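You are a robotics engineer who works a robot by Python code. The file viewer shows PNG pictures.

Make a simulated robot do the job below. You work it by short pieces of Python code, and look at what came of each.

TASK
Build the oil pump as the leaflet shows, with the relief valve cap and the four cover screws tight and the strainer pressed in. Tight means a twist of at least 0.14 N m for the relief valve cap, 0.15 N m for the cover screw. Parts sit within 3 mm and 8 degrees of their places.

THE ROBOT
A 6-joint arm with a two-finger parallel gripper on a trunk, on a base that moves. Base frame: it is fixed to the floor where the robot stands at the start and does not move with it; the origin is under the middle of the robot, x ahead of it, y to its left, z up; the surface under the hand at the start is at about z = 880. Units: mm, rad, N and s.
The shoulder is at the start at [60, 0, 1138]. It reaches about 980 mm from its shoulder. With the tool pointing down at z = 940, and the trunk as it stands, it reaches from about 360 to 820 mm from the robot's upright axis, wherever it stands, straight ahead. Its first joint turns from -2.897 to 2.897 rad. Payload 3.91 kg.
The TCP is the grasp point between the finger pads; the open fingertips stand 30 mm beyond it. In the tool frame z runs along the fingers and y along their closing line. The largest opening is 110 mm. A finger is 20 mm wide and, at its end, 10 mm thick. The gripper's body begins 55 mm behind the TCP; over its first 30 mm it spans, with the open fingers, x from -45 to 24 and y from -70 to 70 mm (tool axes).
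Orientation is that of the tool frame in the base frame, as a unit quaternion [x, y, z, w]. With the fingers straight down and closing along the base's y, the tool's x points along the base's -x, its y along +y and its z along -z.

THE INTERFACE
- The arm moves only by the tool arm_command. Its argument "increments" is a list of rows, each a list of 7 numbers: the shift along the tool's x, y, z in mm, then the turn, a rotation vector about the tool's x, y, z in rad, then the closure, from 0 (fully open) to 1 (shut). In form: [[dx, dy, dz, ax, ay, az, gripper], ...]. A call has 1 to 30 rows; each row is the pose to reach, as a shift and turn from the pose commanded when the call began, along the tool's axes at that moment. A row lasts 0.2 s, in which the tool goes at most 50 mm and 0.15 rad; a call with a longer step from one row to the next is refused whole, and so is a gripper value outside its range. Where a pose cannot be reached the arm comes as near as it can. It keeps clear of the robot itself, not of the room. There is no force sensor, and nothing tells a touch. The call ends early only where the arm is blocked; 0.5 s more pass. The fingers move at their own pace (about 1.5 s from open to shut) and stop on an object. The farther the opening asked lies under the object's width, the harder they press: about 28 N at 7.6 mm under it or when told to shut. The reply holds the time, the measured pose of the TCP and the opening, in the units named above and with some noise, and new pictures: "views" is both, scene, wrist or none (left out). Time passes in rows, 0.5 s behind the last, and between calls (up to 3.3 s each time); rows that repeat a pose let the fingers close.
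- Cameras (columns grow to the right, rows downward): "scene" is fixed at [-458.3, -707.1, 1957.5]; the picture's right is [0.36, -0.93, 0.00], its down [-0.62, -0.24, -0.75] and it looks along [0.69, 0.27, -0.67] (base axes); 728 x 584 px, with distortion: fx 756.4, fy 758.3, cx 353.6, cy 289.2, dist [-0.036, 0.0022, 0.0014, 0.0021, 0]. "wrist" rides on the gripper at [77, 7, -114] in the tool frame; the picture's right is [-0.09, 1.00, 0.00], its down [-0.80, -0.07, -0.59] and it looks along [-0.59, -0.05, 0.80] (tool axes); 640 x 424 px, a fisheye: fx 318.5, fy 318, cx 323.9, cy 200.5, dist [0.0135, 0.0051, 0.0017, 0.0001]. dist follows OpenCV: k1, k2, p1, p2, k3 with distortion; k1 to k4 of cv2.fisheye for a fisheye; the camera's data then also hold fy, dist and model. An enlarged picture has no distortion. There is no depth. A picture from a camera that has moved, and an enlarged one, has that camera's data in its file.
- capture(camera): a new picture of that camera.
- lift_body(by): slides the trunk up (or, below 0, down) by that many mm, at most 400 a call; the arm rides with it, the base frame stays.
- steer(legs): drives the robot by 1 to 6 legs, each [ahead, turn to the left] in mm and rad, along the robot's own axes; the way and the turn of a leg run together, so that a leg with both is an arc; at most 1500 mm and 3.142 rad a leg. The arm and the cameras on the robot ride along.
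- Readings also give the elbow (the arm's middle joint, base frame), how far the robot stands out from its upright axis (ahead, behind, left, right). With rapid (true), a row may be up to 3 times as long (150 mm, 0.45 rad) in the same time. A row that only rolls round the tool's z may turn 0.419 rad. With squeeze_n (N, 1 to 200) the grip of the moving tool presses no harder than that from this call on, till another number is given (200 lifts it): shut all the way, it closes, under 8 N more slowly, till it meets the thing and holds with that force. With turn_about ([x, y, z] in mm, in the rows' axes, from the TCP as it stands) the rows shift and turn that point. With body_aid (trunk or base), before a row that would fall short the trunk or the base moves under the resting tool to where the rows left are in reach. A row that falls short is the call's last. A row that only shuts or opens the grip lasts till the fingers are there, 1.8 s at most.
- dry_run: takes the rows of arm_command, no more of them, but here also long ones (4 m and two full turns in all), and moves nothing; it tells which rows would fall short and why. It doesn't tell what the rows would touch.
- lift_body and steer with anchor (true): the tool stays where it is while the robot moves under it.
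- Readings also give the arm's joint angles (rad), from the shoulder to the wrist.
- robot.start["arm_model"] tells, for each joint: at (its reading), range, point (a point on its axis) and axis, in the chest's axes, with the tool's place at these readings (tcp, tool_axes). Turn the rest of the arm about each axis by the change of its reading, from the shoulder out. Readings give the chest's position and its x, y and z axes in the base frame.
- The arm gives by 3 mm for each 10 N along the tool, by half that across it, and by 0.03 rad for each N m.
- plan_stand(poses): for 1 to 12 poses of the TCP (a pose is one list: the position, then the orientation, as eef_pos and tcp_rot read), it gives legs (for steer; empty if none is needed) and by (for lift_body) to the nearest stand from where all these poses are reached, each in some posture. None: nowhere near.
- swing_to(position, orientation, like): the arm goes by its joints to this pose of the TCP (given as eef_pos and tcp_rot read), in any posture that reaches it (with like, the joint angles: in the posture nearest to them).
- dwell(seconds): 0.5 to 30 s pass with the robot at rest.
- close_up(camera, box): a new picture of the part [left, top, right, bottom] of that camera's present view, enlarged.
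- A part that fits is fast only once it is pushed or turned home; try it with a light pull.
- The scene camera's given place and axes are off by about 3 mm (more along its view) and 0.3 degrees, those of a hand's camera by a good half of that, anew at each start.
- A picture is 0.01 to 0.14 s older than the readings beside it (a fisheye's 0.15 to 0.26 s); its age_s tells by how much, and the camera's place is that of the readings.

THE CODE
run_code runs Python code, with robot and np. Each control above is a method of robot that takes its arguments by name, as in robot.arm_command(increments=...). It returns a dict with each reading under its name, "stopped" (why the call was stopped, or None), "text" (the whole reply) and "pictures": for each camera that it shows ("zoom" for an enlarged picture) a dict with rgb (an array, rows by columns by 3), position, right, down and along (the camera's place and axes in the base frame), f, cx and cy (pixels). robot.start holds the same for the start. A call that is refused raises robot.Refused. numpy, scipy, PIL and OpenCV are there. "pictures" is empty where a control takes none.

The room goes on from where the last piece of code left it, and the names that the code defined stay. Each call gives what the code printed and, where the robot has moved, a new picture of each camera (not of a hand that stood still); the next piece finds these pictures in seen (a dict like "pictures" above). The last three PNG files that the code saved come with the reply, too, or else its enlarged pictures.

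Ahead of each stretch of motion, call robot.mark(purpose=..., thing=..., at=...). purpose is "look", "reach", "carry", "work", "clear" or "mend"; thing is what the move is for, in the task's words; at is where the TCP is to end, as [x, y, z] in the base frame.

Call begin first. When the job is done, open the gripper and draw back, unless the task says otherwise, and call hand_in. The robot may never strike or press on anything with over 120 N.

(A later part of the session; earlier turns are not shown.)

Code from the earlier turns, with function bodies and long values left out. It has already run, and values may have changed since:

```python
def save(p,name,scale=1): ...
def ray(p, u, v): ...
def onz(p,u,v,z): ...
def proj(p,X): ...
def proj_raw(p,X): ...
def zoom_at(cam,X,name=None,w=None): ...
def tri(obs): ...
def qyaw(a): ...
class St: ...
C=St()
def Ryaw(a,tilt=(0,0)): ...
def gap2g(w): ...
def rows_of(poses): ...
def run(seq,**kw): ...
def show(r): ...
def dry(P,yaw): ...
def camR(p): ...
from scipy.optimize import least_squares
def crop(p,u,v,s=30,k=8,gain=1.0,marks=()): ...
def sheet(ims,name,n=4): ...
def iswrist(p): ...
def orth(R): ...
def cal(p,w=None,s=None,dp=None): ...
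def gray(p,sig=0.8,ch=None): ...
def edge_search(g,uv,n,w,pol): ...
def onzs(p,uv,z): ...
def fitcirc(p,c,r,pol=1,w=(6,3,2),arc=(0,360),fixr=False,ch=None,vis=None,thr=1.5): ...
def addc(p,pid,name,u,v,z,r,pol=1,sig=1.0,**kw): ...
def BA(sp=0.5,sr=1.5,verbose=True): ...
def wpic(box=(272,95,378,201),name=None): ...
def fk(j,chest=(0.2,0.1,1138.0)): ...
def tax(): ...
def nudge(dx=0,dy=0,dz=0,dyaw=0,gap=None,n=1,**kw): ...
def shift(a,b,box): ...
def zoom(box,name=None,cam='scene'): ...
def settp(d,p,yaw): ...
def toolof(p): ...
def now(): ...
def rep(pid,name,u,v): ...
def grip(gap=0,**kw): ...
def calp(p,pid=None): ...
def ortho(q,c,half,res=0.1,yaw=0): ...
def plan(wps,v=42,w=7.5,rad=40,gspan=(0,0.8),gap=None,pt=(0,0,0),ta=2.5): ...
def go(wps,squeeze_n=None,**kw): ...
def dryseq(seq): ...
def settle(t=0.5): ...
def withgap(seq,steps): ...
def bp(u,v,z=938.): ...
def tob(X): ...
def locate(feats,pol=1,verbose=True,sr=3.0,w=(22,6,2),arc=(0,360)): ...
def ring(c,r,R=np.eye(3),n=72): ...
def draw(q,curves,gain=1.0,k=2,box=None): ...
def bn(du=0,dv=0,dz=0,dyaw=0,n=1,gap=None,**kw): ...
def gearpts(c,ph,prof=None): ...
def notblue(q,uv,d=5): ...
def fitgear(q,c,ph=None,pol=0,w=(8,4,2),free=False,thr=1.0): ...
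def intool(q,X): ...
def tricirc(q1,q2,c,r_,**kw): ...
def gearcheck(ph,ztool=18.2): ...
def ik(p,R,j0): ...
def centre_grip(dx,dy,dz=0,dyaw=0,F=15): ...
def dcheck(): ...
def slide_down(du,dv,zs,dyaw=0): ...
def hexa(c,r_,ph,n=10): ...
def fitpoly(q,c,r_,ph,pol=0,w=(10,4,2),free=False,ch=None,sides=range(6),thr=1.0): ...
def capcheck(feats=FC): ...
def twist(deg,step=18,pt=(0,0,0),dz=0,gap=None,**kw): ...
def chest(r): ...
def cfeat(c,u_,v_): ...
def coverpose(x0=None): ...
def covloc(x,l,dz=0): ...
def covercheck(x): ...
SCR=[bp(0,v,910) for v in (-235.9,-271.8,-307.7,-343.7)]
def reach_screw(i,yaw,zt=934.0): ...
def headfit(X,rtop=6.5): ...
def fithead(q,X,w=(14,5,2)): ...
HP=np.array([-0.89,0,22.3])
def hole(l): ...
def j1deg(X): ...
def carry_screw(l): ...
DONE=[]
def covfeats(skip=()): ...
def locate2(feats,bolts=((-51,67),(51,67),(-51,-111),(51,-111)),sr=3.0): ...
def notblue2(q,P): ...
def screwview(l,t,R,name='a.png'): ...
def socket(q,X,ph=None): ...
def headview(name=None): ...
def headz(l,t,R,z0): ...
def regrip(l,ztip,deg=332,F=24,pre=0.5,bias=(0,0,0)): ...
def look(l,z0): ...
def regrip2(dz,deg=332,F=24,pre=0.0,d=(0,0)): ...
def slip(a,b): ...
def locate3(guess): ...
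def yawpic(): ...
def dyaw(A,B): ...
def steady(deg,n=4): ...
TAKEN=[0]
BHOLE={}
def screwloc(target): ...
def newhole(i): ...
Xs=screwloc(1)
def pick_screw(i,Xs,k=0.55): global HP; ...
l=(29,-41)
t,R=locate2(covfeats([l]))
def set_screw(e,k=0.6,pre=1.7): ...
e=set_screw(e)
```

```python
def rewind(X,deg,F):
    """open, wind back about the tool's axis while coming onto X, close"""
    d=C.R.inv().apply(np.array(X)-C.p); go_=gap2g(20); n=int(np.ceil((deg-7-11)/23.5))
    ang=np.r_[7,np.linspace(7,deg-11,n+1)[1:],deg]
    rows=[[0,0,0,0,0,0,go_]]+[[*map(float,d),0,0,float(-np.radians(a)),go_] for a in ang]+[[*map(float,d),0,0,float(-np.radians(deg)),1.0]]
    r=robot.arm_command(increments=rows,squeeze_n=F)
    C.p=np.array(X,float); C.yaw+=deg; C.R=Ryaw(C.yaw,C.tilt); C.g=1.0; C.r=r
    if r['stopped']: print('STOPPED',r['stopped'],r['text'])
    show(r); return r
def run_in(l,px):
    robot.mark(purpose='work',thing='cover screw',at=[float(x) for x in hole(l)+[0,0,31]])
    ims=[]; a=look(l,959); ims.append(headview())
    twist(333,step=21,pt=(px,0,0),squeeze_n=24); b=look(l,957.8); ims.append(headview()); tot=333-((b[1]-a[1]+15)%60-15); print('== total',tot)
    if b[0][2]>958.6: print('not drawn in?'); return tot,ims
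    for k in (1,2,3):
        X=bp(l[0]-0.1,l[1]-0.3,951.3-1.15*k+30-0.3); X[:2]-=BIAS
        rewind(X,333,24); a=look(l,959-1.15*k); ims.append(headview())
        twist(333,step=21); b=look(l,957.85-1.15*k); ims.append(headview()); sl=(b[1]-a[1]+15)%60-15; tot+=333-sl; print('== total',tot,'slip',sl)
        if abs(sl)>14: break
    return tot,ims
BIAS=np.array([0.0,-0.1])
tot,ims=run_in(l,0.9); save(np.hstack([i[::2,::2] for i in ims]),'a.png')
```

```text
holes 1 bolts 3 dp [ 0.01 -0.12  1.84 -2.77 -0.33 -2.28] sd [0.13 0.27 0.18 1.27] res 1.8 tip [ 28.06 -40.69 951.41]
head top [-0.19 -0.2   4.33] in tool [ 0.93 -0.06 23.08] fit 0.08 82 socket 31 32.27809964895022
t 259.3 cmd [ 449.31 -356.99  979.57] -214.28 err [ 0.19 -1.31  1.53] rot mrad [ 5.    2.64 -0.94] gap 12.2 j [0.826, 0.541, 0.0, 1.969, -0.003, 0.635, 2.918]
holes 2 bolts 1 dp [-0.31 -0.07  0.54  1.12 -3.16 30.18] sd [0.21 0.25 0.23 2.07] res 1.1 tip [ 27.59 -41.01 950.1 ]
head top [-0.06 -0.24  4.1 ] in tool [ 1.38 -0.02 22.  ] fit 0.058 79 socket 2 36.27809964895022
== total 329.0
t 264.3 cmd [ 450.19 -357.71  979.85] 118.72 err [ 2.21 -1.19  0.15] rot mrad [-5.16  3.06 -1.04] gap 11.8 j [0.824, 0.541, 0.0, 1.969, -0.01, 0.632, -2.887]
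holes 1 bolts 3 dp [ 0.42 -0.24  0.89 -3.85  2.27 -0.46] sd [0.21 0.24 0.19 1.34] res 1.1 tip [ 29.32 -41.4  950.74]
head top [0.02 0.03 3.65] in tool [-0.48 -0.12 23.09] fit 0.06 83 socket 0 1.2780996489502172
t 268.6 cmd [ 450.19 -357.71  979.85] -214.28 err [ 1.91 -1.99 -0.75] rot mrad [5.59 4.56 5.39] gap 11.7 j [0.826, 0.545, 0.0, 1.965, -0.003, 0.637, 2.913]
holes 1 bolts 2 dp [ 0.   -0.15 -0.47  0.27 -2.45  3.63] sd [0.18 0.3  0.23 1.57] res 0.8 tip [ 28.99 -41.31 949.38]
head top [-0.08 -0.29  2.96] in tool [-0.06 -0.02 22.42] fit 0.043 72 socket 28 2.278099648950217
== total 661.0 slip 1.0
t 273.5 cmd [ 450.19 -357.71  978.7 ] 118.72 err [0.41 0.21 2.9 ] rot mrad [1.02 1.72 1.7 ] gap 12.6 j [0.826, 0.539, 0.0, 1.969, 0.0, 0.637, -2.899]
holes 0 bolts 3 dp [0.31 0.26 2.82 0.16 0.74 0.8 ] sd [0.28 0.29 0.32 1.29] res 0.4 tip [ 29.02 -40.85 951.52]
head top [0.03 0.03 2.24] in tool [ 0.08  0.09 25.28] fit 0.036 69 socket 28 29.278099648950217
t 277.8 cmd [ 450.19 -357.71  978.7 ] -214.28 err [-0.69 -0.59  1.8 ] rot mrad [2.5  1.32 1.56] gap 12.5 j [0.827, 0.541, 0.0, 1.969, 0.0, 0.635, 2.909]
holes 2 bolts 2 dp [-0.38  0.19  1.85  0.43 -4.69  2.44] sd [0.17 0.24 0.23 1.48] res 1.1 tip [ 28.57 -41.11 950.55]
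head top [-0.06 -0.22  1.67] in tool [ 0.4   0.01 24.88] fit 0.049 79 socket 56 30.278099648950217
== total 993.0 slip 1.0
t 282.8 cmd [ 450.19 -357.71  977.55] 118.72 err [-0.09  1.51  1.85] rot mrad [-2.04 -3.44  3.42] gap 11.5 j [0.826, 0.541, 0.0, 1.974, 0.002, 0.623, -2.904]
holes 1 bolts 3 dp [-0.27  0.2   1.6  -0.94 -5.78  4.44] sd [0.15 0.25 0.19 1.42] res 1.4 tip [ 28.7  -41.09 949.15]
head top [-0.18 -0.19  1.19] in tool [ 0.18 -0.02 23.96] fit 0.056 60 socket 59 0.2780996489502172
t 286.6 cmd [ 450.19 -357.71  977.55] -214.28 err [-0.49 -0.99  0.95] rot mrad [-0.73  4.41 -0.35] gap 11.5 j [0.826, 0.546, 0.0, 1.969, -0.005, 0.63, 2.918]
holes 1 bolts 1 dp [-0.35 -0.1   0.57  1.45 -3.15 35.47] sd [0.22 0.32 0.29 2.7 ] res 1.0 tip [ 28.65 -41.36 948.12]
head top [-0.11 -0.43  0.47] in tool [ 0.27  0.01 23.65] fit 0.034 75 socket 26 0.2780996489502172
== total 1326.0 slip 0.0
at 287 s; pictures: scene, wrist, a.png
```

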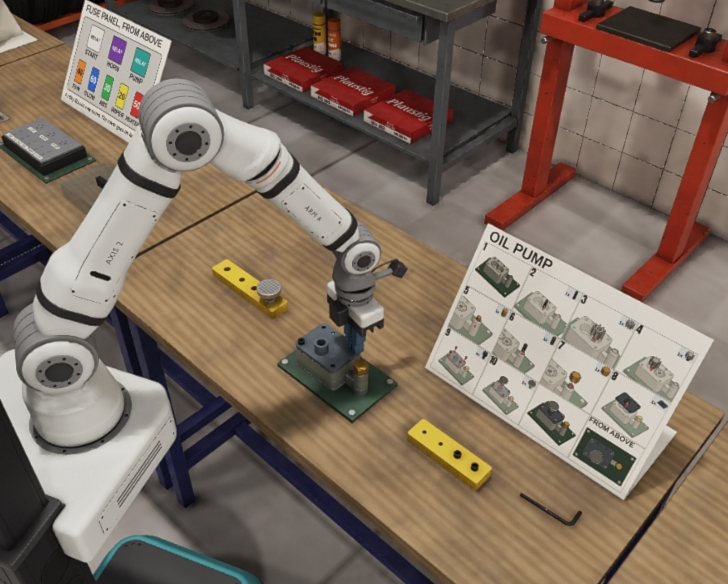

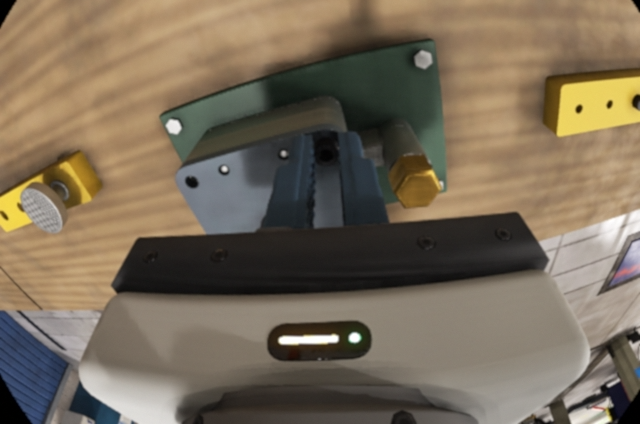

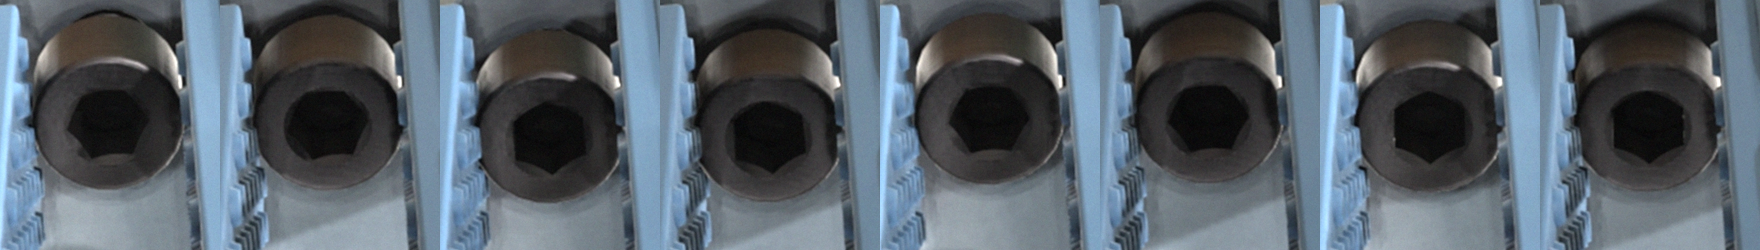

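```python
import inspect
b=look(l,954.6); print(b)
X=bp(l[0]-0.1,l[1]-0.3,976.8); X[:2]-=BIAS
robot.mark(purpose='work',thing='cover screw',at=[float(x) for x in X])
rewind(X,290,200); settle(); a=look(l,954.6); print(a)
save(headview(),'a.png')
```

```text
holes 1 bolts 1 dp [-0.35 -0.1   0.57  1.45 -3.15 35.44] sd [0.22 0.32 0.29 2.7 ] res 1.0 tip [ 28.65 -41.36 948.12]
head top [-0.11 -0.41  0.46] in tool [ 0.27 -0.   23.66] fit 0.043 78 socket 26 0.2780996489502172
(array([ 450.14, -357.91,  954.46]), np.float64(0.2780996489502172), array([ 0.27, -0.  , 23.66]))
t 291.6 cmd [ 450.19 -357.71  976.8 ] 75.72 err [-0.39 -0.79  1.7 ] rot mrad [-0.88  4.38  2.59] gap 11.4 j [0.826, 0.546, 0.0, 1.97, -0.002, 0.627, -2.147]
holes 1 bolts 1 dp [-0.08  0.18  1.56 -0.29 -0.55  1.29] sd [0.14 0.4  0.51 2.5 ] res 0.3 tip [ 28.74 -41.08 948.36]
head top [-0.17 -0.01 -0.11] in tool [-0.05 -0.11 24.47] fit 0.031 77 socket 25 9.278099648950217
(array([ 450.24, -357.52,  953.89]), np.float64(9.278099648950217), array([-0.05, -0.11, 24.47]))
at 292 s; pictures: scene, wrist, a.png
```

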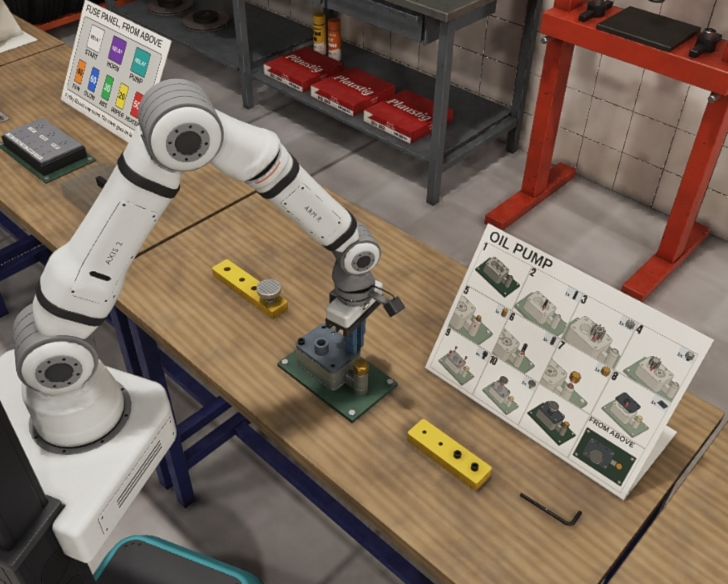

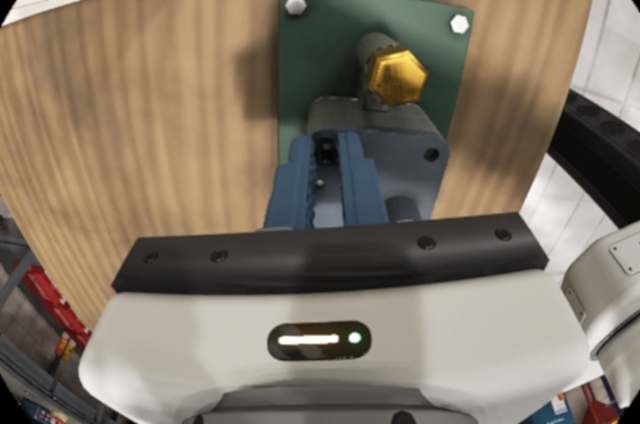

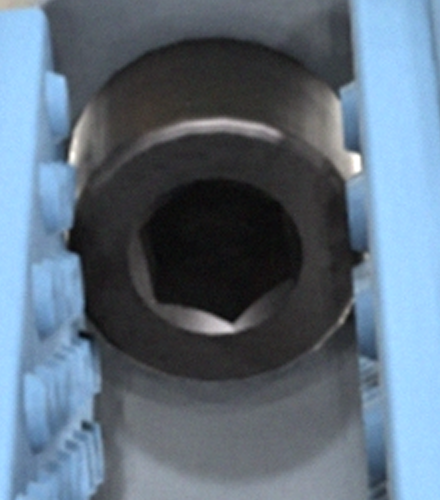

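```python
ims=[headview()]
twist(115,step=16); settle(); b=look(l,954.2); print('slip',slip(a,b),b); ims.append(headview())
save(np.hstack(ims),'a.png')
```

```text
t 294.3 cmd [ 450.19 -357.71  976.8 ] -39.28 err [-0.09 -1.19  1.4 ] rot mrad [1.34 3.77 2.18] gap 12.0 j [0.826, 0.546, 0.0, 1.969, -0.003, 0.628, -0.138]
holes 3 bolts 2 dp [ 0.11 -0.08  0.81  1.49 -0.31  1.47] sd [0.08 0.06 0.12 0.65] res 0.5 tip [ 28.99 -41.19 947.61]
head top [-0.12 -0.31 -0.67] in tool [ 0.07 -0.14 24.28] fit 0.025 57 socket 38 17.278099648950217
slip 8.0 (array([ 450.16, -357.81,  953.33]), np.float64(17.278099648950217), array([ 0.07, -0.14, 24.28]))
at 295 s; pictures: scene, wrist, a.png
```

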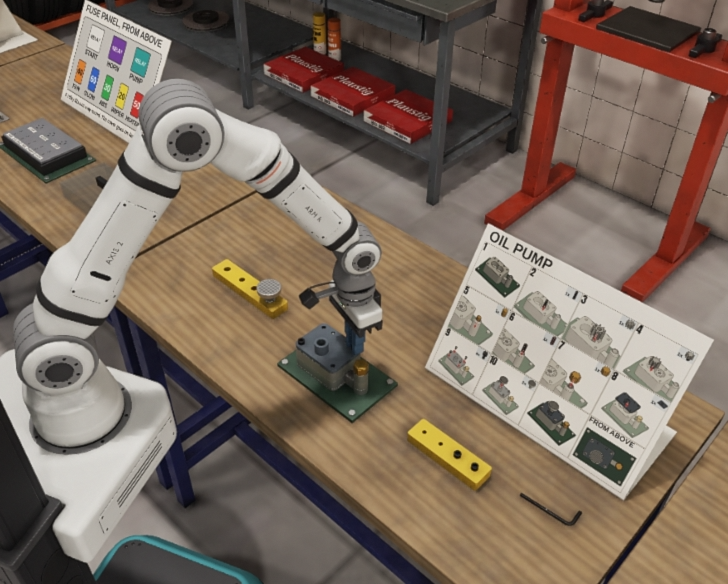

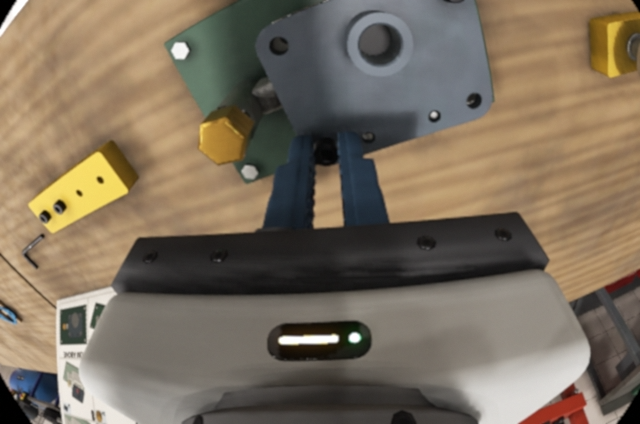

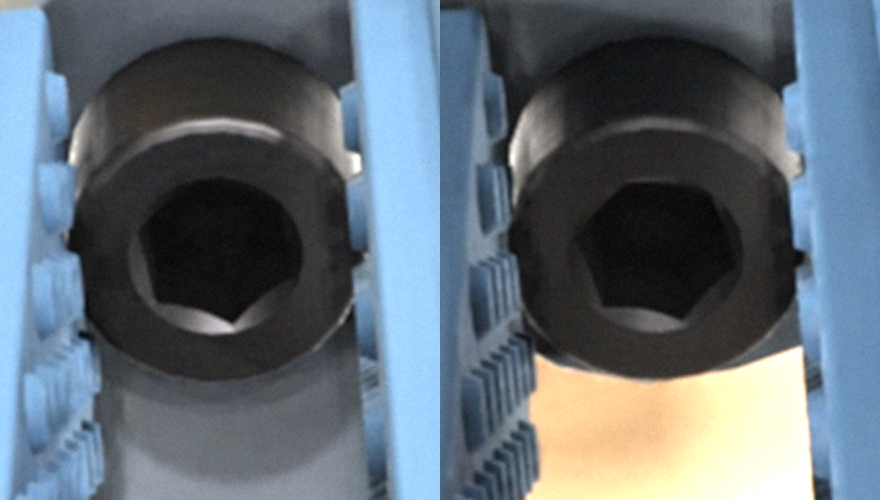

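```python
a=b; ims=[headview()]
twist(40,step=10); settle(); b=look(l,954.0); print('slip',slip(a,b),b); ims.append(headview())
save(np.hstack(ims),'a.png')
```

```text
t 296.2 cmd [ 450.19 -357.71  976.8 ] -79.28 err [-0.29 -0.49  1.3 ] rot mrad [-0.53  5.63 -1.72] gap 12.1 j [0.822, 0.546, 0.0, 1.969, -0.01, 0.63, 0.572]
holes 2 bolts 1 dp [-0.18  0.66  0.93  0.83  1.44 -2.62] sd [0.1  0.09 0.16 0.72] res 0.6 tip [ 28.39 -40.67 947.73]
head top [-0.36 -0.2  -0.1 ] in tool [-0.57 -0.09 23.83] fit 0.02 84 socket 26 45.27809964895022
slip 28.0 (array([ 449.98, -357.61,  953.9 ]), np.float64(45.27809964895022), array([-0.57, -0.09, 23.83]))
at 297 s; pictures: scene, wrist, a.png
```

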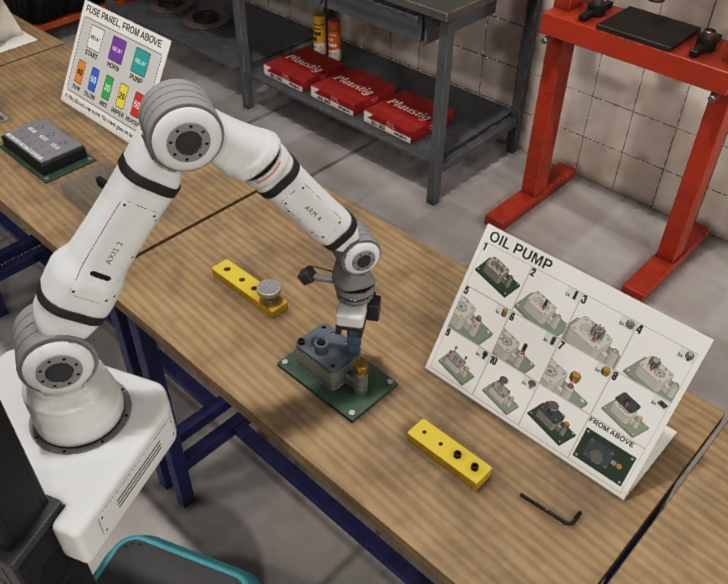

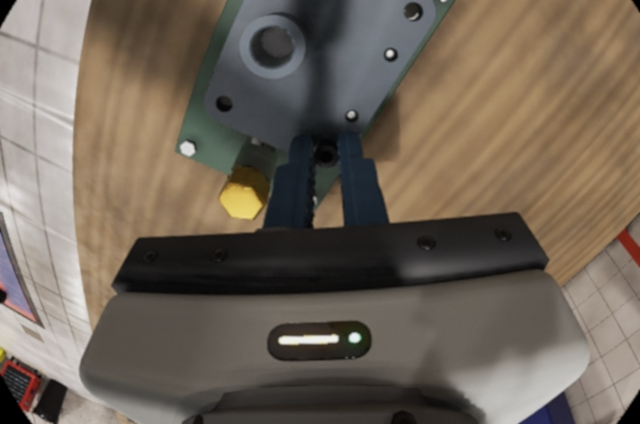

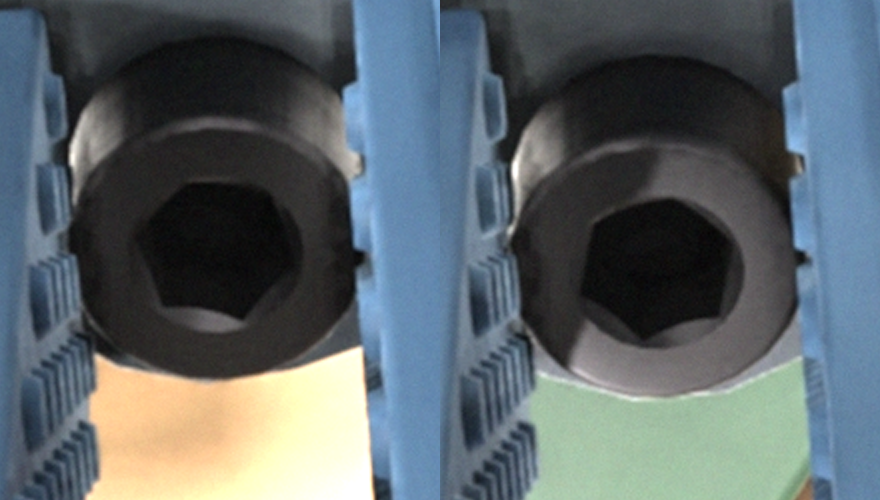

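```python
a=b; ims=[headview()]
twist(30,step=10); settle(); b=look(l,954.0); print('slip',slip(a,b),b); ims.append(headview())
save(np.hstack(ims),'a.png')
```

```text
t 297.7 cmd [ 450.19 -357.71  976.8 ] -109.28 err [0.81 1.61 0.4 ] rot mrad [0.95 5.58 8.26] gap 12.0 j [0.822, 0.546, 0.0, 1.969, -0.007, 0.63, 1.082]
holes 1 bolts 1 dp [-0.26  0.94  0.23 -0.54 -1.45  2.15] sd [0.61 0.34 1.09 2.56] res 0.8 tip [ 28.3  -40.44 947.03]
head top [-0.78  0.01  0.74] in tool [-0.54 -0.11 22.29] fit 0.042 76 socket 26 15.278099648950217
slip 30.0 (array([ 449.68, -357.26,  954.74]), np.float64(15.278099648950217), array([-0.54, -0.11, 22.29]))
at 298 s; pictures: scene, wrist, a.png
```

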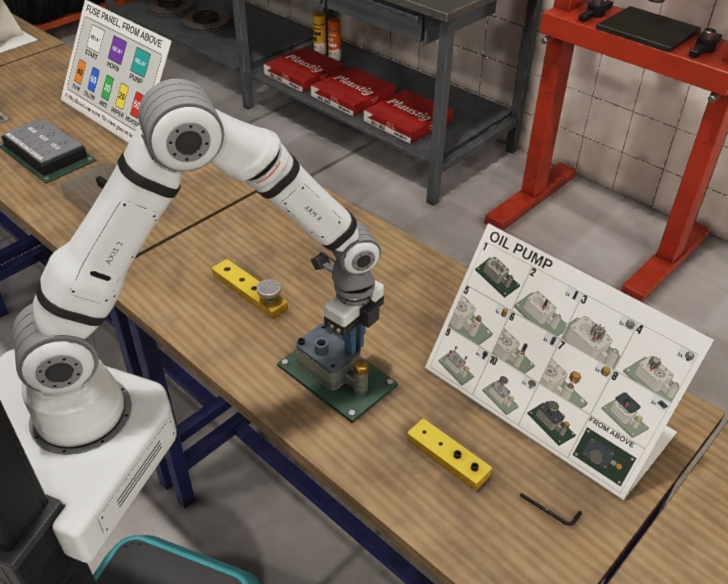

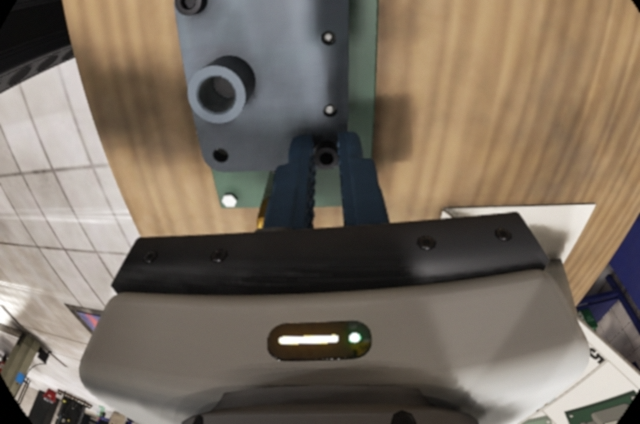

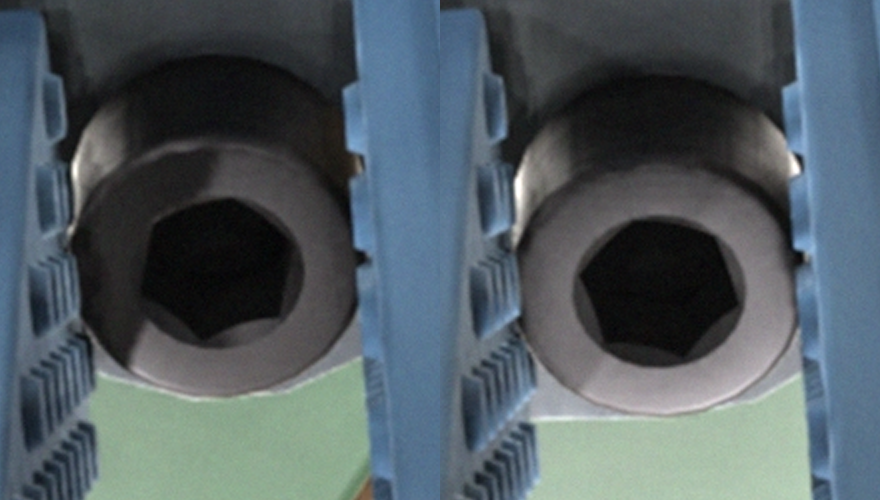

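```python
def many(n=4):
    ps=[robot.capture(camera='wrist')['pictures']['wrist'] for _ in range(n)]
    return np.mean([p['rgb'].astype(np.float32) for p in ps],0),ps[-1]
A,pa=many(); ja=np.array(C.r['joint angles'])
robot.mark(purpose='clear',thing='cover screw',at=[float(x) for x in C.p])
grip(22); settle(); B,pb=many(); print(ja,C.r['joint angles'])
DONE.append(l); newhole(1)
import cv2
def flow(A,B,pts,w=31):
    a=cv2.cvtColor(np.clip(A,0,255).astype(np.uint8),cv2.COLOR_RGB2GRAY); b=cv2.cvtColor(np.clip(B,0,255).astype(np.uint8),cv2.COLOR_RGB2GRAY)
    p0=np.array(pts,np.float32).reshape(-1,1,2); p1,st,er=cv2.calcOpticalFlowPyrLK(a,b,p0,None,winSize=(w,w),maxLevel=2,criteria=(3,50,0.001))
    return (p1-p0).reshape(-1,2)
pts=[(60,20),(90,100),(30,100),(20,220),(60,290),(30,315),(620,240),(600,215),(445,210),(620,330),(610,380),(230,200),(220,95),(190,10),(328,38),(330,110)]
for p_,f in zip(pts,flow(A,B,pts)): print(p_,f)
```

```text
t 299.0 cmd [ 450.19 -357.71  976.8 ] -109.28 err [1.31 1.31 0.  ] rot mrad [ 0.95  5.57 -0.1 ] gap 21.8 j [0.822, 0.548, 0.0, 1.967, -0.007, 0.63, 1.093]
[ 0.82  0.55  0.    1.97 -0.01  0.63  1.08] [0.822, 0.548, 0.0, 1.969, -0.007, 0.63, 1.093]
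hole 1 [  -0.02 -272.19  902.  ] (np.float64(3.9967383450536116), 0.028449326880102266, 90)
(60, 20) [-2.25 -3.08]
(90, 100) [-1.92 -2.81]
(30, 100) [0.89 2.4 ]
(20, 220) [1.74 1.88]
(60, 290) [2.39 1.63]
(30, 315) [-47.63 -14.79]
(620, 240) [ 0.83 -0.6 ]
(600, 215) [ 1.1 -1.5]
(445, 210) [ 0.88 -0.19]
(620, 330) [ 2.31 -1.45]
(610, 380) [ 1.94 -0.8 ]
(230, 200) [0.14 0.93]
(220, 95) [-2.07  1.4 ]
(190, 10) [-2.73  1.71]
(328, 38) [-2.04  0.03]
(330, 110) [-1.17  0.37]
at 300 s; pictures: scene, wrist, 1008_zoom.png
```

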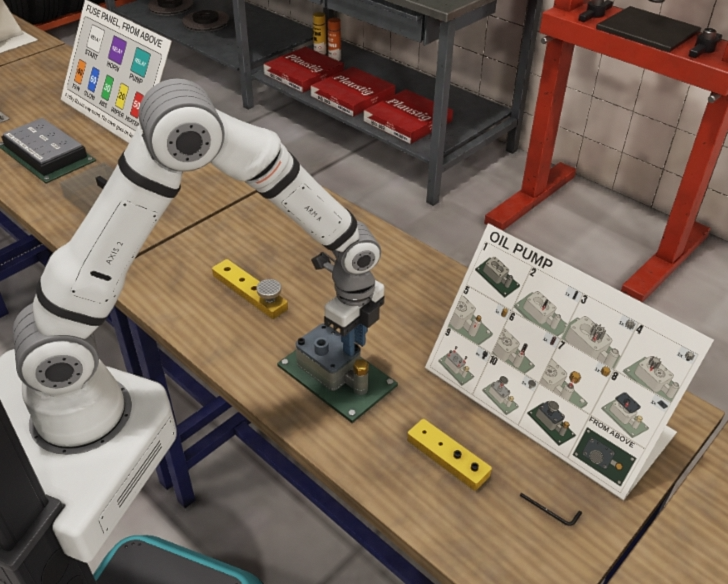

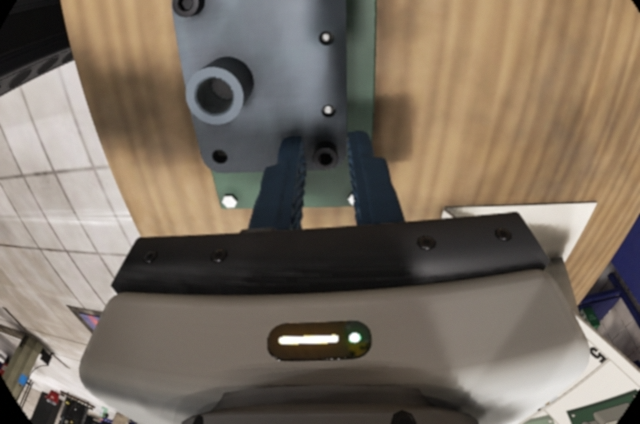

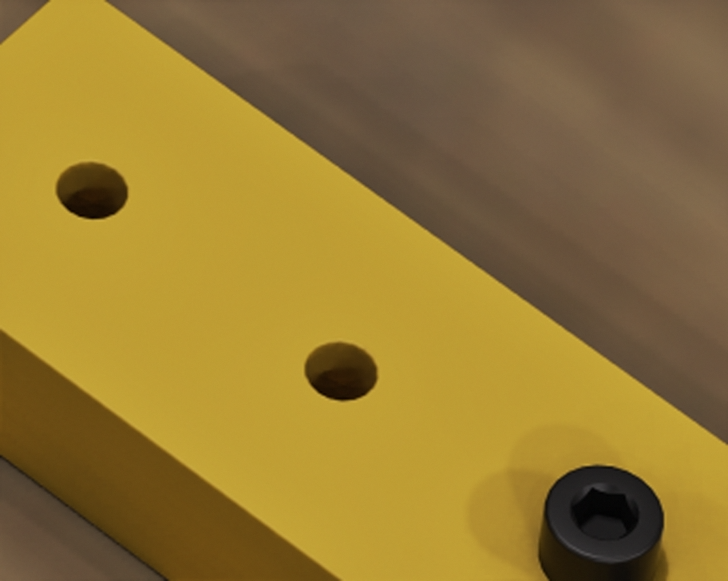

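```python
print(SCR)
reach_screw(2,5,zt=932.8); Xs=screwloc(2)
save(headview(),'a.png')
```

```text
[array([ 348.1, -526.3,  910. ]), array([ 334.28, -559.5 ,  910.  ]), array([ 320.41, -592.7 ,  910.  ]), array([ 306.52, -625.92,  910.  ])]
t 303.5 cmd [ 320.41 -592.7   932.8 ] 5.0 err [ 0.69 -0.3   1.1 ] rot mrad [-0.09  2.   -1.23] gap 24.9 j [1.243, 0.878, 0.0, 1.447, -0.003, 0.819, -1.326]
n 3 dp [ 0.88 -0.41  1.78 -1.22  0.47 -0.06] res 1.1 head top in tool [ 0.9   0.5  24.58] (np.float64(-0.06), 0.027, 78)
at 304 s; pictures: scene, wrist, a.png
```

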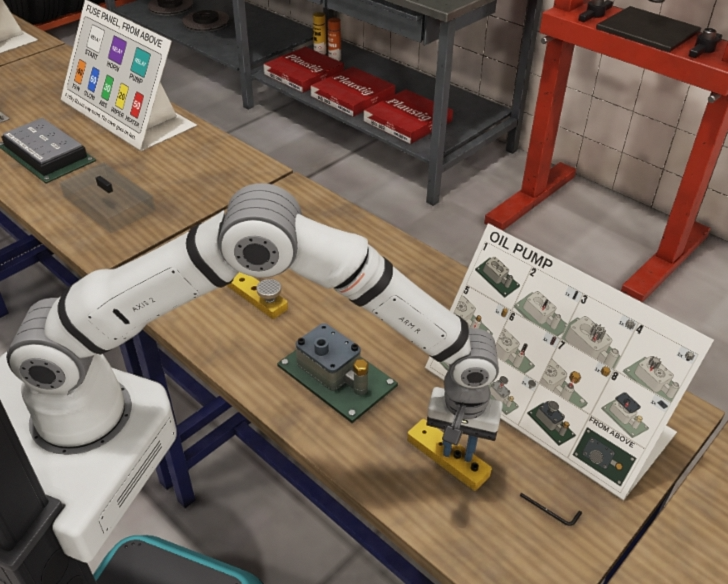

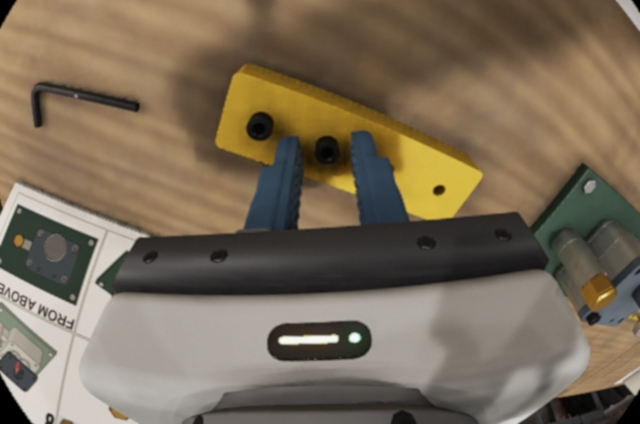

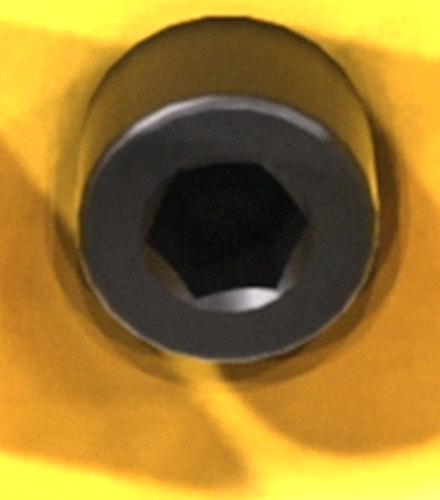

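```python
pick_screw(2,Xs); print(HP); save(headview(),'a.png')
```

```text
t 305.7 cmd [ 320.09 -592.46  930.67] 5.0 err [ 0.61 -1.04  1.73] rot mrad [-0.09  2.   -3.23] gap 12.7 j [1.244, 0.88, 0.0, 1.45, -0.003, 0.813, -1.328]
n 4 dp [ 0.04 -0.34  1.9  -2.3   0.82 -0.21] res 1.9 head top in tool [-0.21 -0.04 22.57] (np.float64(-0.07), 0.018, 67)
[-0.21  0.   22.57]
at 306 s; pictures: scene, wrist, a.png
```

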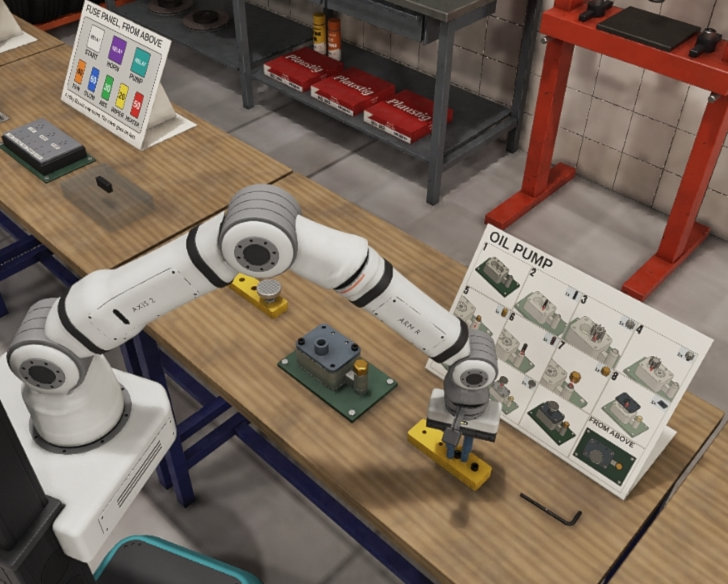

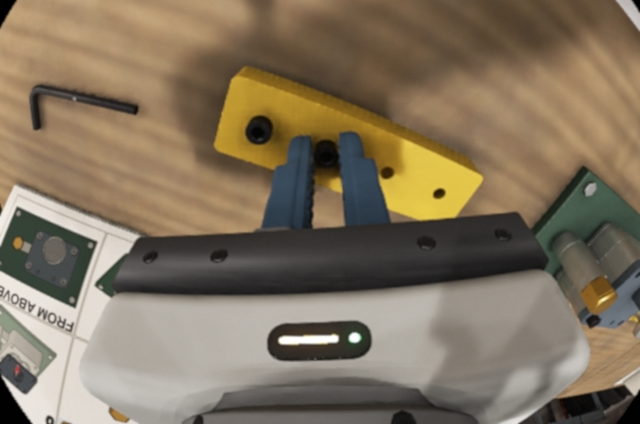

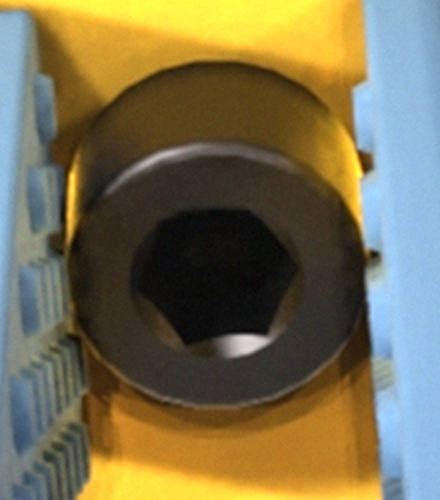

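```python
l=(-29,-41); carry_screw(l); TAKEN.append(2); t,R=locate2(covfeats([l])); e=screwview(l,t,R)
```

```text
t 309.5 cmd [ 396.95 -335.46  990.87] 115.55 err [ 0.85 -0.44  1.63] rot mrad [ 5.07 -3.2   3.23] gap 12.6 j [0.88, 0.431, 0.0, 2.135, 0.007, 0.578, -2.906]
12.6
holes 3 bolts 2 dp [ 0.4   1.16  0.64  1.64 -3.64  2.32] sd [0.14 0.17 0.22 1.02] res 0.7 tip [-28.84 -39.98 961.51]
screw tip [0.04 1.2  2.64]
at 310 s; pictures: scene, wrist, a.png
```

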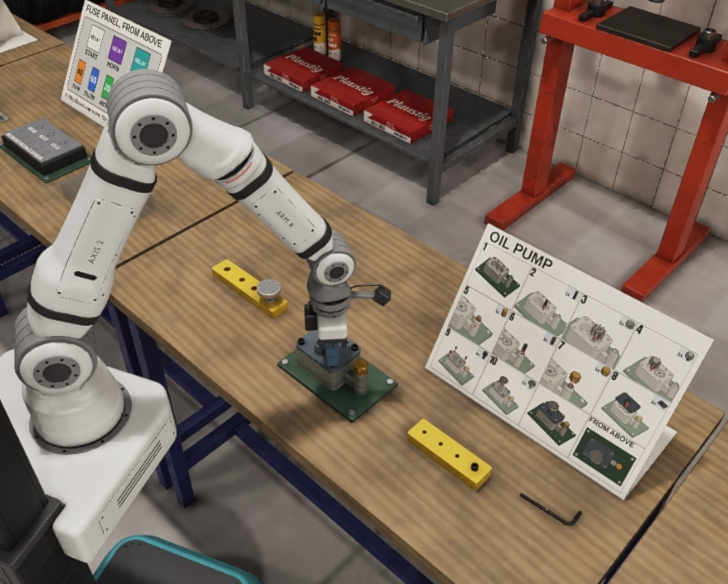

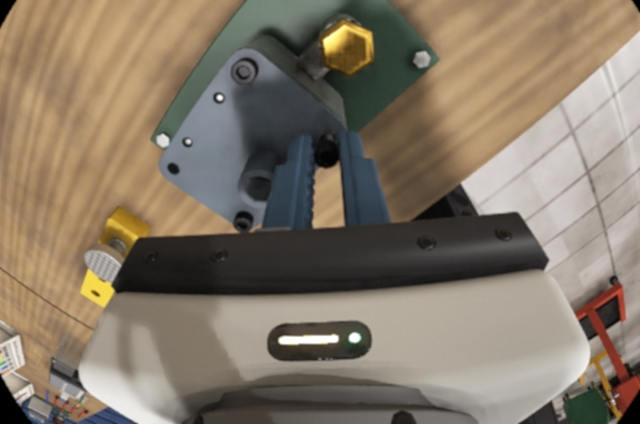

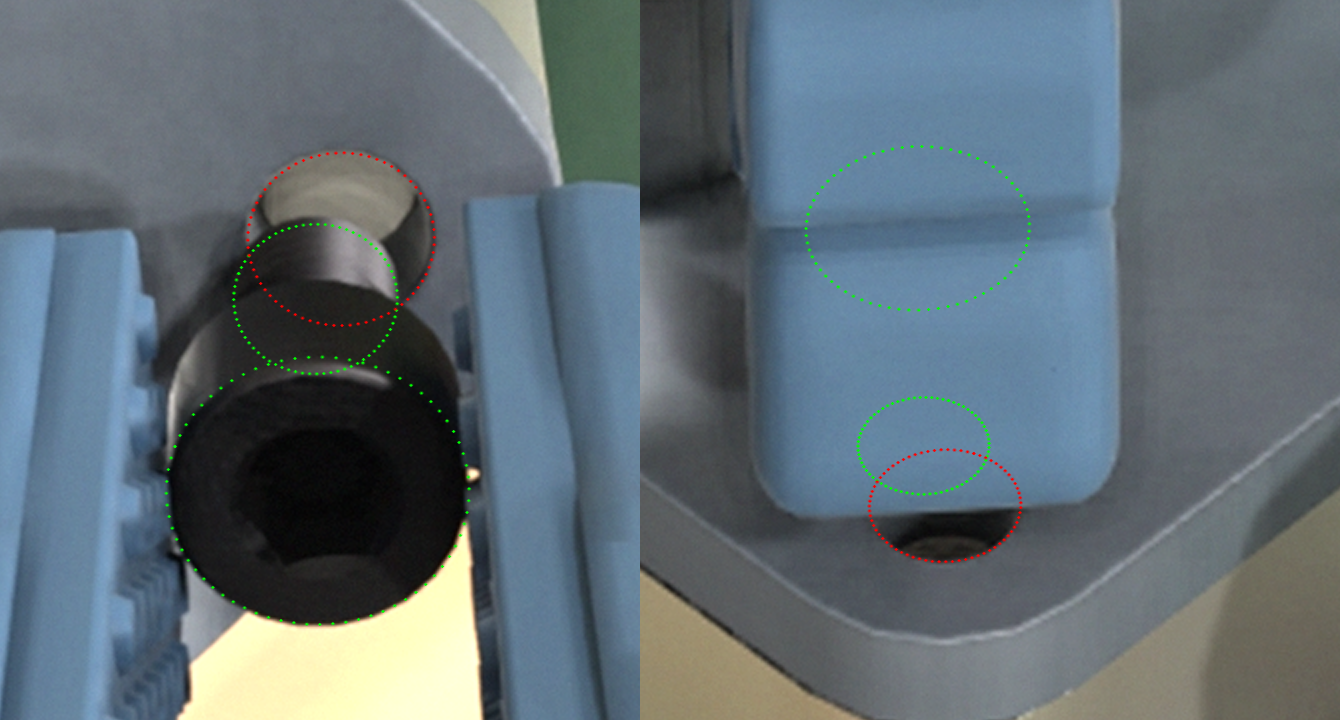

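```python
e=set_screw(e,k=0.65)
```

```text
t 311.5 cmd [ 396.49 -336.32  979.42] 115.55 err [ 0.91 -0.28  1.68] rot mrad [ 0.63 -2.76  0.47] gap 12.7 j [0.883, 0.454, 0.0, 2.136, 0.005, 0.552, -2.906]
holes 3 bolts 2 dp [ 0.37  0.72  1.78  0.58 -3.67  2.14] sd [0.12 0.15 0.2  1.01] res 0.8 tip [-28.78 -41.4  951.21]
screw tip [ 0.1  -0.24 -7.66]
at 312 s; pictures: scene, wrist, a.png
```

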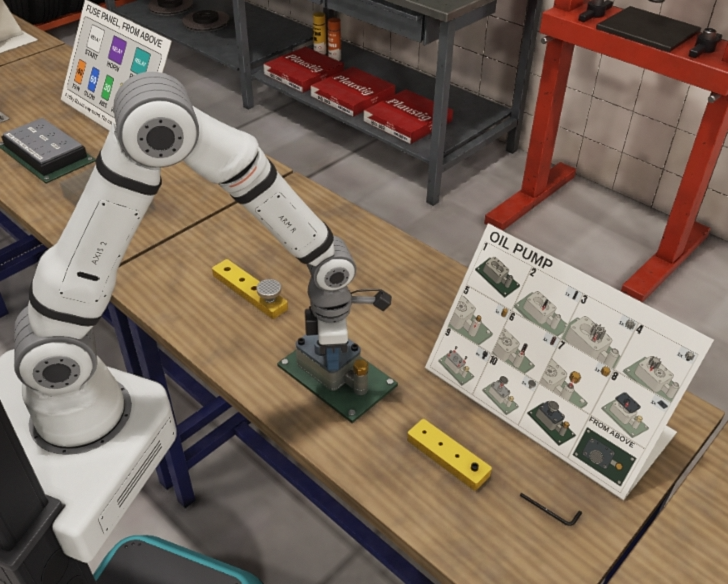

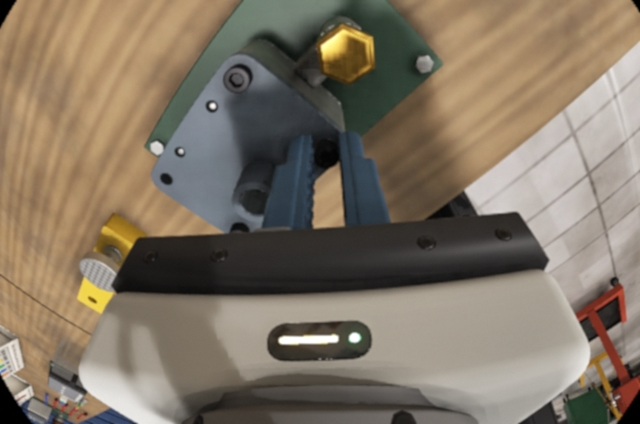

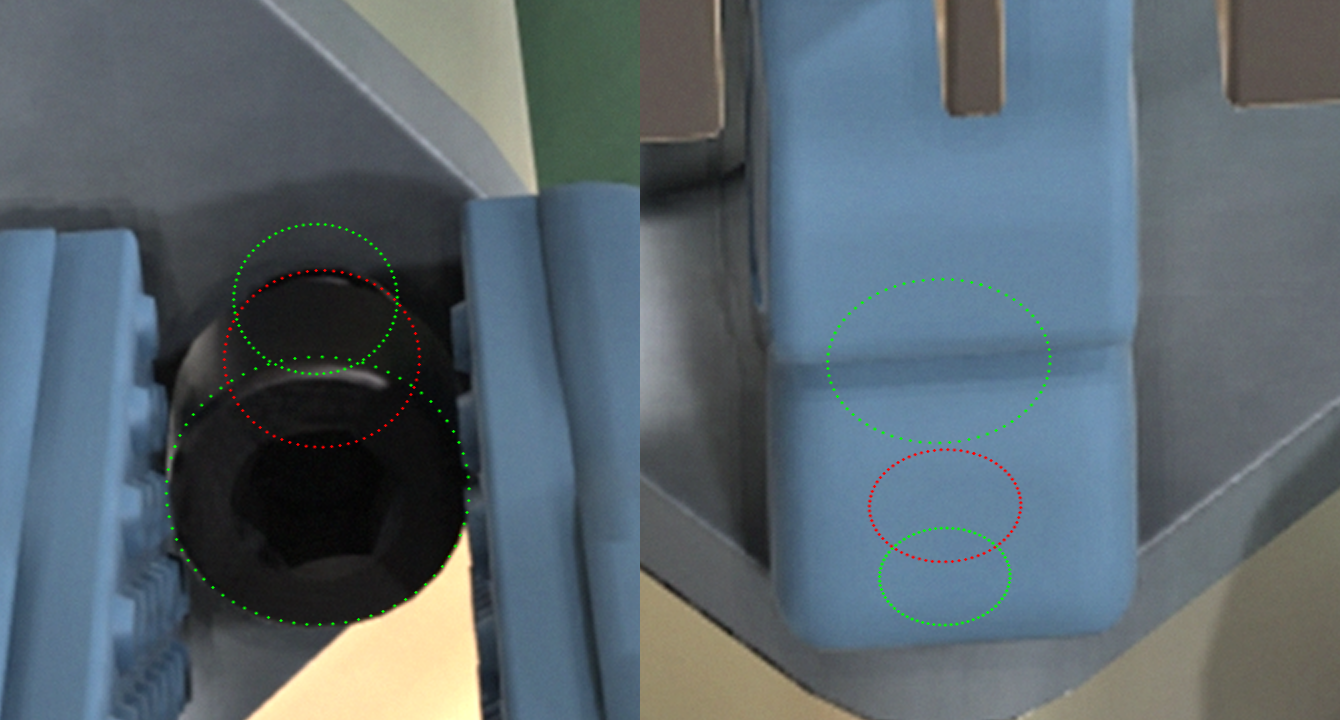

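```python
BIAS=np.array([0.25,0.45])
tot,ims=run_in(l,-0.2)
save(np.vstack([np.hstack(ims[0::2]),np.hstack(ims[1::2])])[::2,::2],'a.png')
```

```text
holes 3 bolts 2 dp [ 0.37  0.72  1.78  0.59 -3.65  2.13] sd [0.12 0.15 0.2  1.01] res 0.8 tip [-28.78 -41.4  951.21]
head top [-0.17 -0.16  4.36] in tool [-0.45  0.05 22.84] fit 0.024 87 socket 32 36.450815438959324
t 316.0 cmd [ 396.56 -336.26  979.42] -217.45 err [0.54 0.16 1.18] rot mrad [ 0.    0.   -6.31] gap 12.0 j [0.881, 0.457, 0.0, 2.135, 0.0, 0.55, 2.918]
holes 2 bolts 2 dp [ 0.32  0.96  0.48  1.08 -2.21 -1.06] sd [0.13 0.22 0.23 1.22] res 0.6 tip [-28.91 -41.12 949.91]
head top [-0.04 -0.11  3.69] in tool [-0.11  0.01 22.22] fit 0.021 87 socket 59 36.45081543895935
== total 333.0
t 321.7 cmd [ 396.45 -335.81  979.85] 115.55 err [ 1.95 -0.69  0.95] rot mrad [1.51 6.14 4.92] gap 11.6 j [0.881, 0.457, 0.0, 2.131, -0.003, 0.557, -2.899]
holes 1 bolts 2 dp [ 0.48 -0.3   0.38 -0.33 -0.66  2.15] sd [0.21 0.27 0.21 1.37] res 0.3 tip [-28.58 -41.91 950.23]
head top [-0.28 -0.27  3.51] in tool [-0.94 -0.01 22.72] fit 0.029 86 socket 2 6.450815438959324
t 325.7 cmd [ 396.45 -335.81  979.85] -217.45 err [ 0.95 -1.09 -0.75] rot mrad [ 1.25 -2.54 -4.41] gap 11.6 j [0.885, 0.457, 0.0, 2.136, 0.01, 0.548, 2.906]
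holes 1 bolts 2 dp [ 0.84 -0.1  -0.46 -0.45 -3.45  0.38] sd [0.19 0.28 0.23 1.4 ] res 0.9 tip [-28.24 -41.55 949.39]
head top [-0.1  -0.28  2.51] in tool [-0.88 -0.05 22.88] fit 0.022 86 socket 29 6.450815438959324
== total 666.0 slip 0.0
t 330.7 cmd [ 396.45 -335.81  978.7 ] 115.55 err [ 0.55 -0.89  0.5 ] rot mrad [ 3.2   5.07 -1.22] gap 12.4 j [0.88, 0.457, 0.0, 2.133, -0.007, 0.555, -2.89]
holes 2 bolts 1 dp [ 0.41  0.23  0.81 -0.49  0.85 -0.64] sd [0.21 0.24 0.21 1.49] res 0.3 tip [-28.89 -41.47 949.51]
head top [-0.23 -0.22  2.1 ] in tool [-0.42  0.04 23.42] fit 0.032 83 socket 28 32.450815438959324
t 335.2 cmd [ 396.45 -335.81  978.7 ] -217.45 err [ 1.05 -1.19 -0.1 ] rot mrad [ 1.93  5.68 -1.87] gap 12.3 j [0.881, 0.459, 0.0, 2.135, -0.003, 0.552, 2.915]
holes 1 bolts 2 dp [ 0.35  0.4  -0.11  0.09 -1.84  0.11] sd [0.18 0.27 0.23 1.34] res 0.4 tip [-28.94 -41.28 948.59]
head top [-0.09 -0.26  1.47] in tool [-0.14  0.01 23.12] fit 0.015 86 socket 56 33.45081543895935
== total 998.0 slip 1.0000000000000284
t 340.6 cmd [ 396.45 -335.81  977.55] 115.55 err [ 0.45 -0.19  1.05] rot mrad [1.07 1.69 0.47] gap 11.7 j [0.881, 0.457, 0.0, 2.136, -0.003, 0.553, -2.897]
holes 3 bolts 1 dp [0.19 0.5  1.61 0.54 0.81 1.01] sd [0.13 0.15 0.2  1.12] res 0.8 tip [-29.2  -41.27 949.16]
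head top [-0.21 -0.21  0.74] in tool [-0.06 -0.04 24.41] fit 0.02 70 socket 59 3.4508154389593244
t 344.5 cmd [ 396.45 -335.81  977.55] -217.45 err [ 0.85 -0.69 -0.05] rot mrad [ 4.43  0.61 -1.87] gap 11.7 j [0.883, 0.459, 0.0, 2.136, 0.005, 0.55, 2.909]
holes 2 bolts 2 dp [ 0.12  0.77  0.57  0.48 -5.23 13.95] sd [0.15 0.22 0.23 1.38] res 0.8 tip [-29.21 -40.98 948.12]
head top [-0.05 -0.13  0.39] in tool [ 0.22  0.08 23.73] fit 0.014 79 socket 27 4.450815438959324
== total 1330.0 slip 1.0
at 344 s; pictures: scene, wrist, a.png
```

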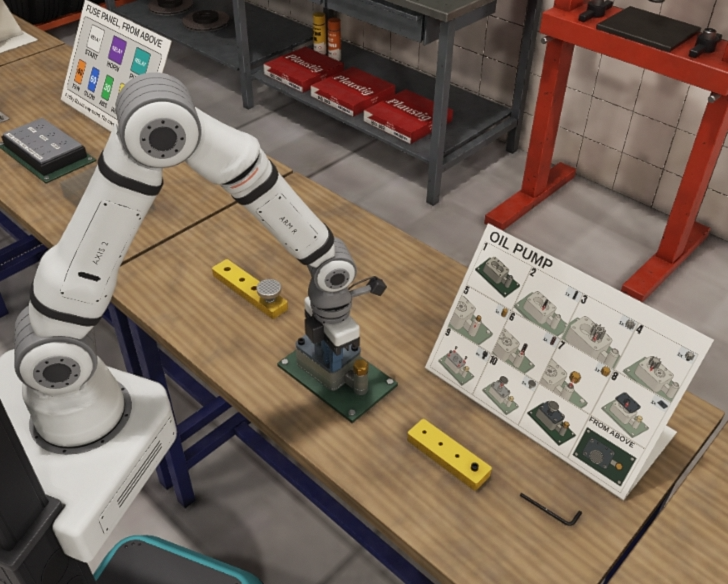

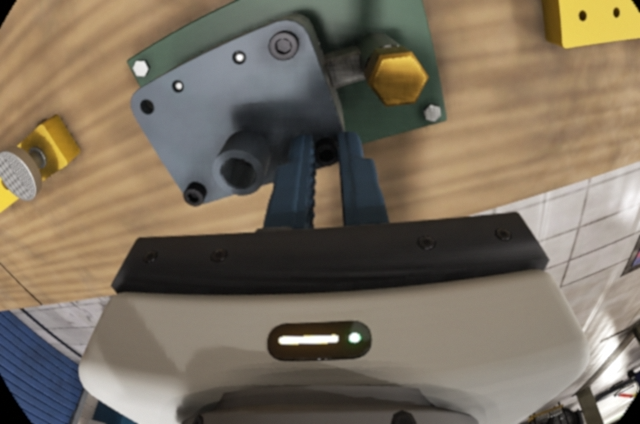

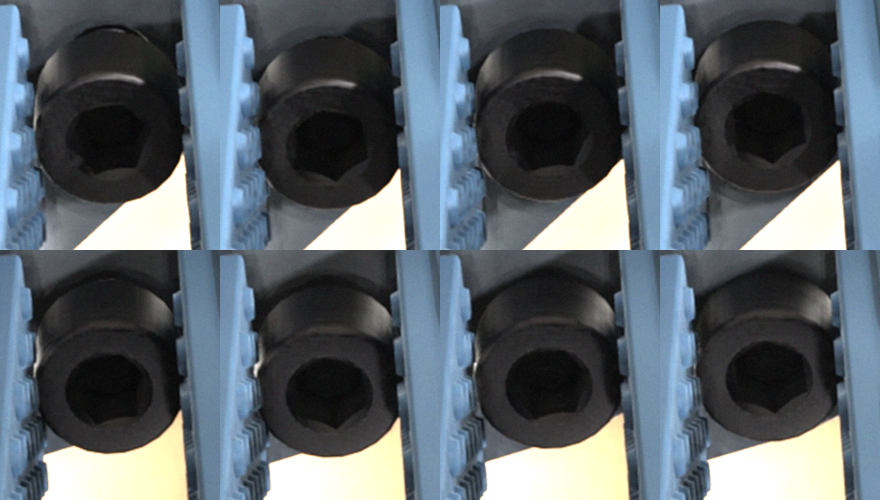

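```python
X=bp(l[0]-0.1,l[1]-0.3,976.6); X[:2]-=BIAS
robot.mark(purpose='work',thing='cover screw',at=[float(x) for x in X])
rewind(X,290,200); a=look(l,954.6); print(a); ims=[headview()]
if a[2][2]<24.8:
    twist(150,step=16); settle(); b=look(l,954.0); print('slip',slip(a,b),b); ims.append(headview())
save(np.hstack(ims),'a.png')
```

```text
t 349.1 cmd [ 396.45 -335.81  976.6 ] 72.55 err [1.05 0.01 2.8 ] rot mrad [0.   0.   5.19] gap 11.9 j [0.881, 0.459, 0.0, 2.136, -0.002, 0.546, -2.15]
holes 1 bolts 1 dp [ 0.26  0.35  1.91 -1.93 -1.42  2.58] sd [0.27 0.33 0.38 2.39] res 0.6 tip [-28.99 -41.42 948.51]
head top [ 0.17  0.   -0.39] in tool [-0.4  -0.21 24.9 ] fit 0.032 77 socket 30 17.450815438959324
(array([ 397.07, -335.19,  953.61]), np.float64(17.450815438959324), array([-0.4 , -0.21, 24.9 ]))
at 349 s; pictures: scene, wrist, a.png
```

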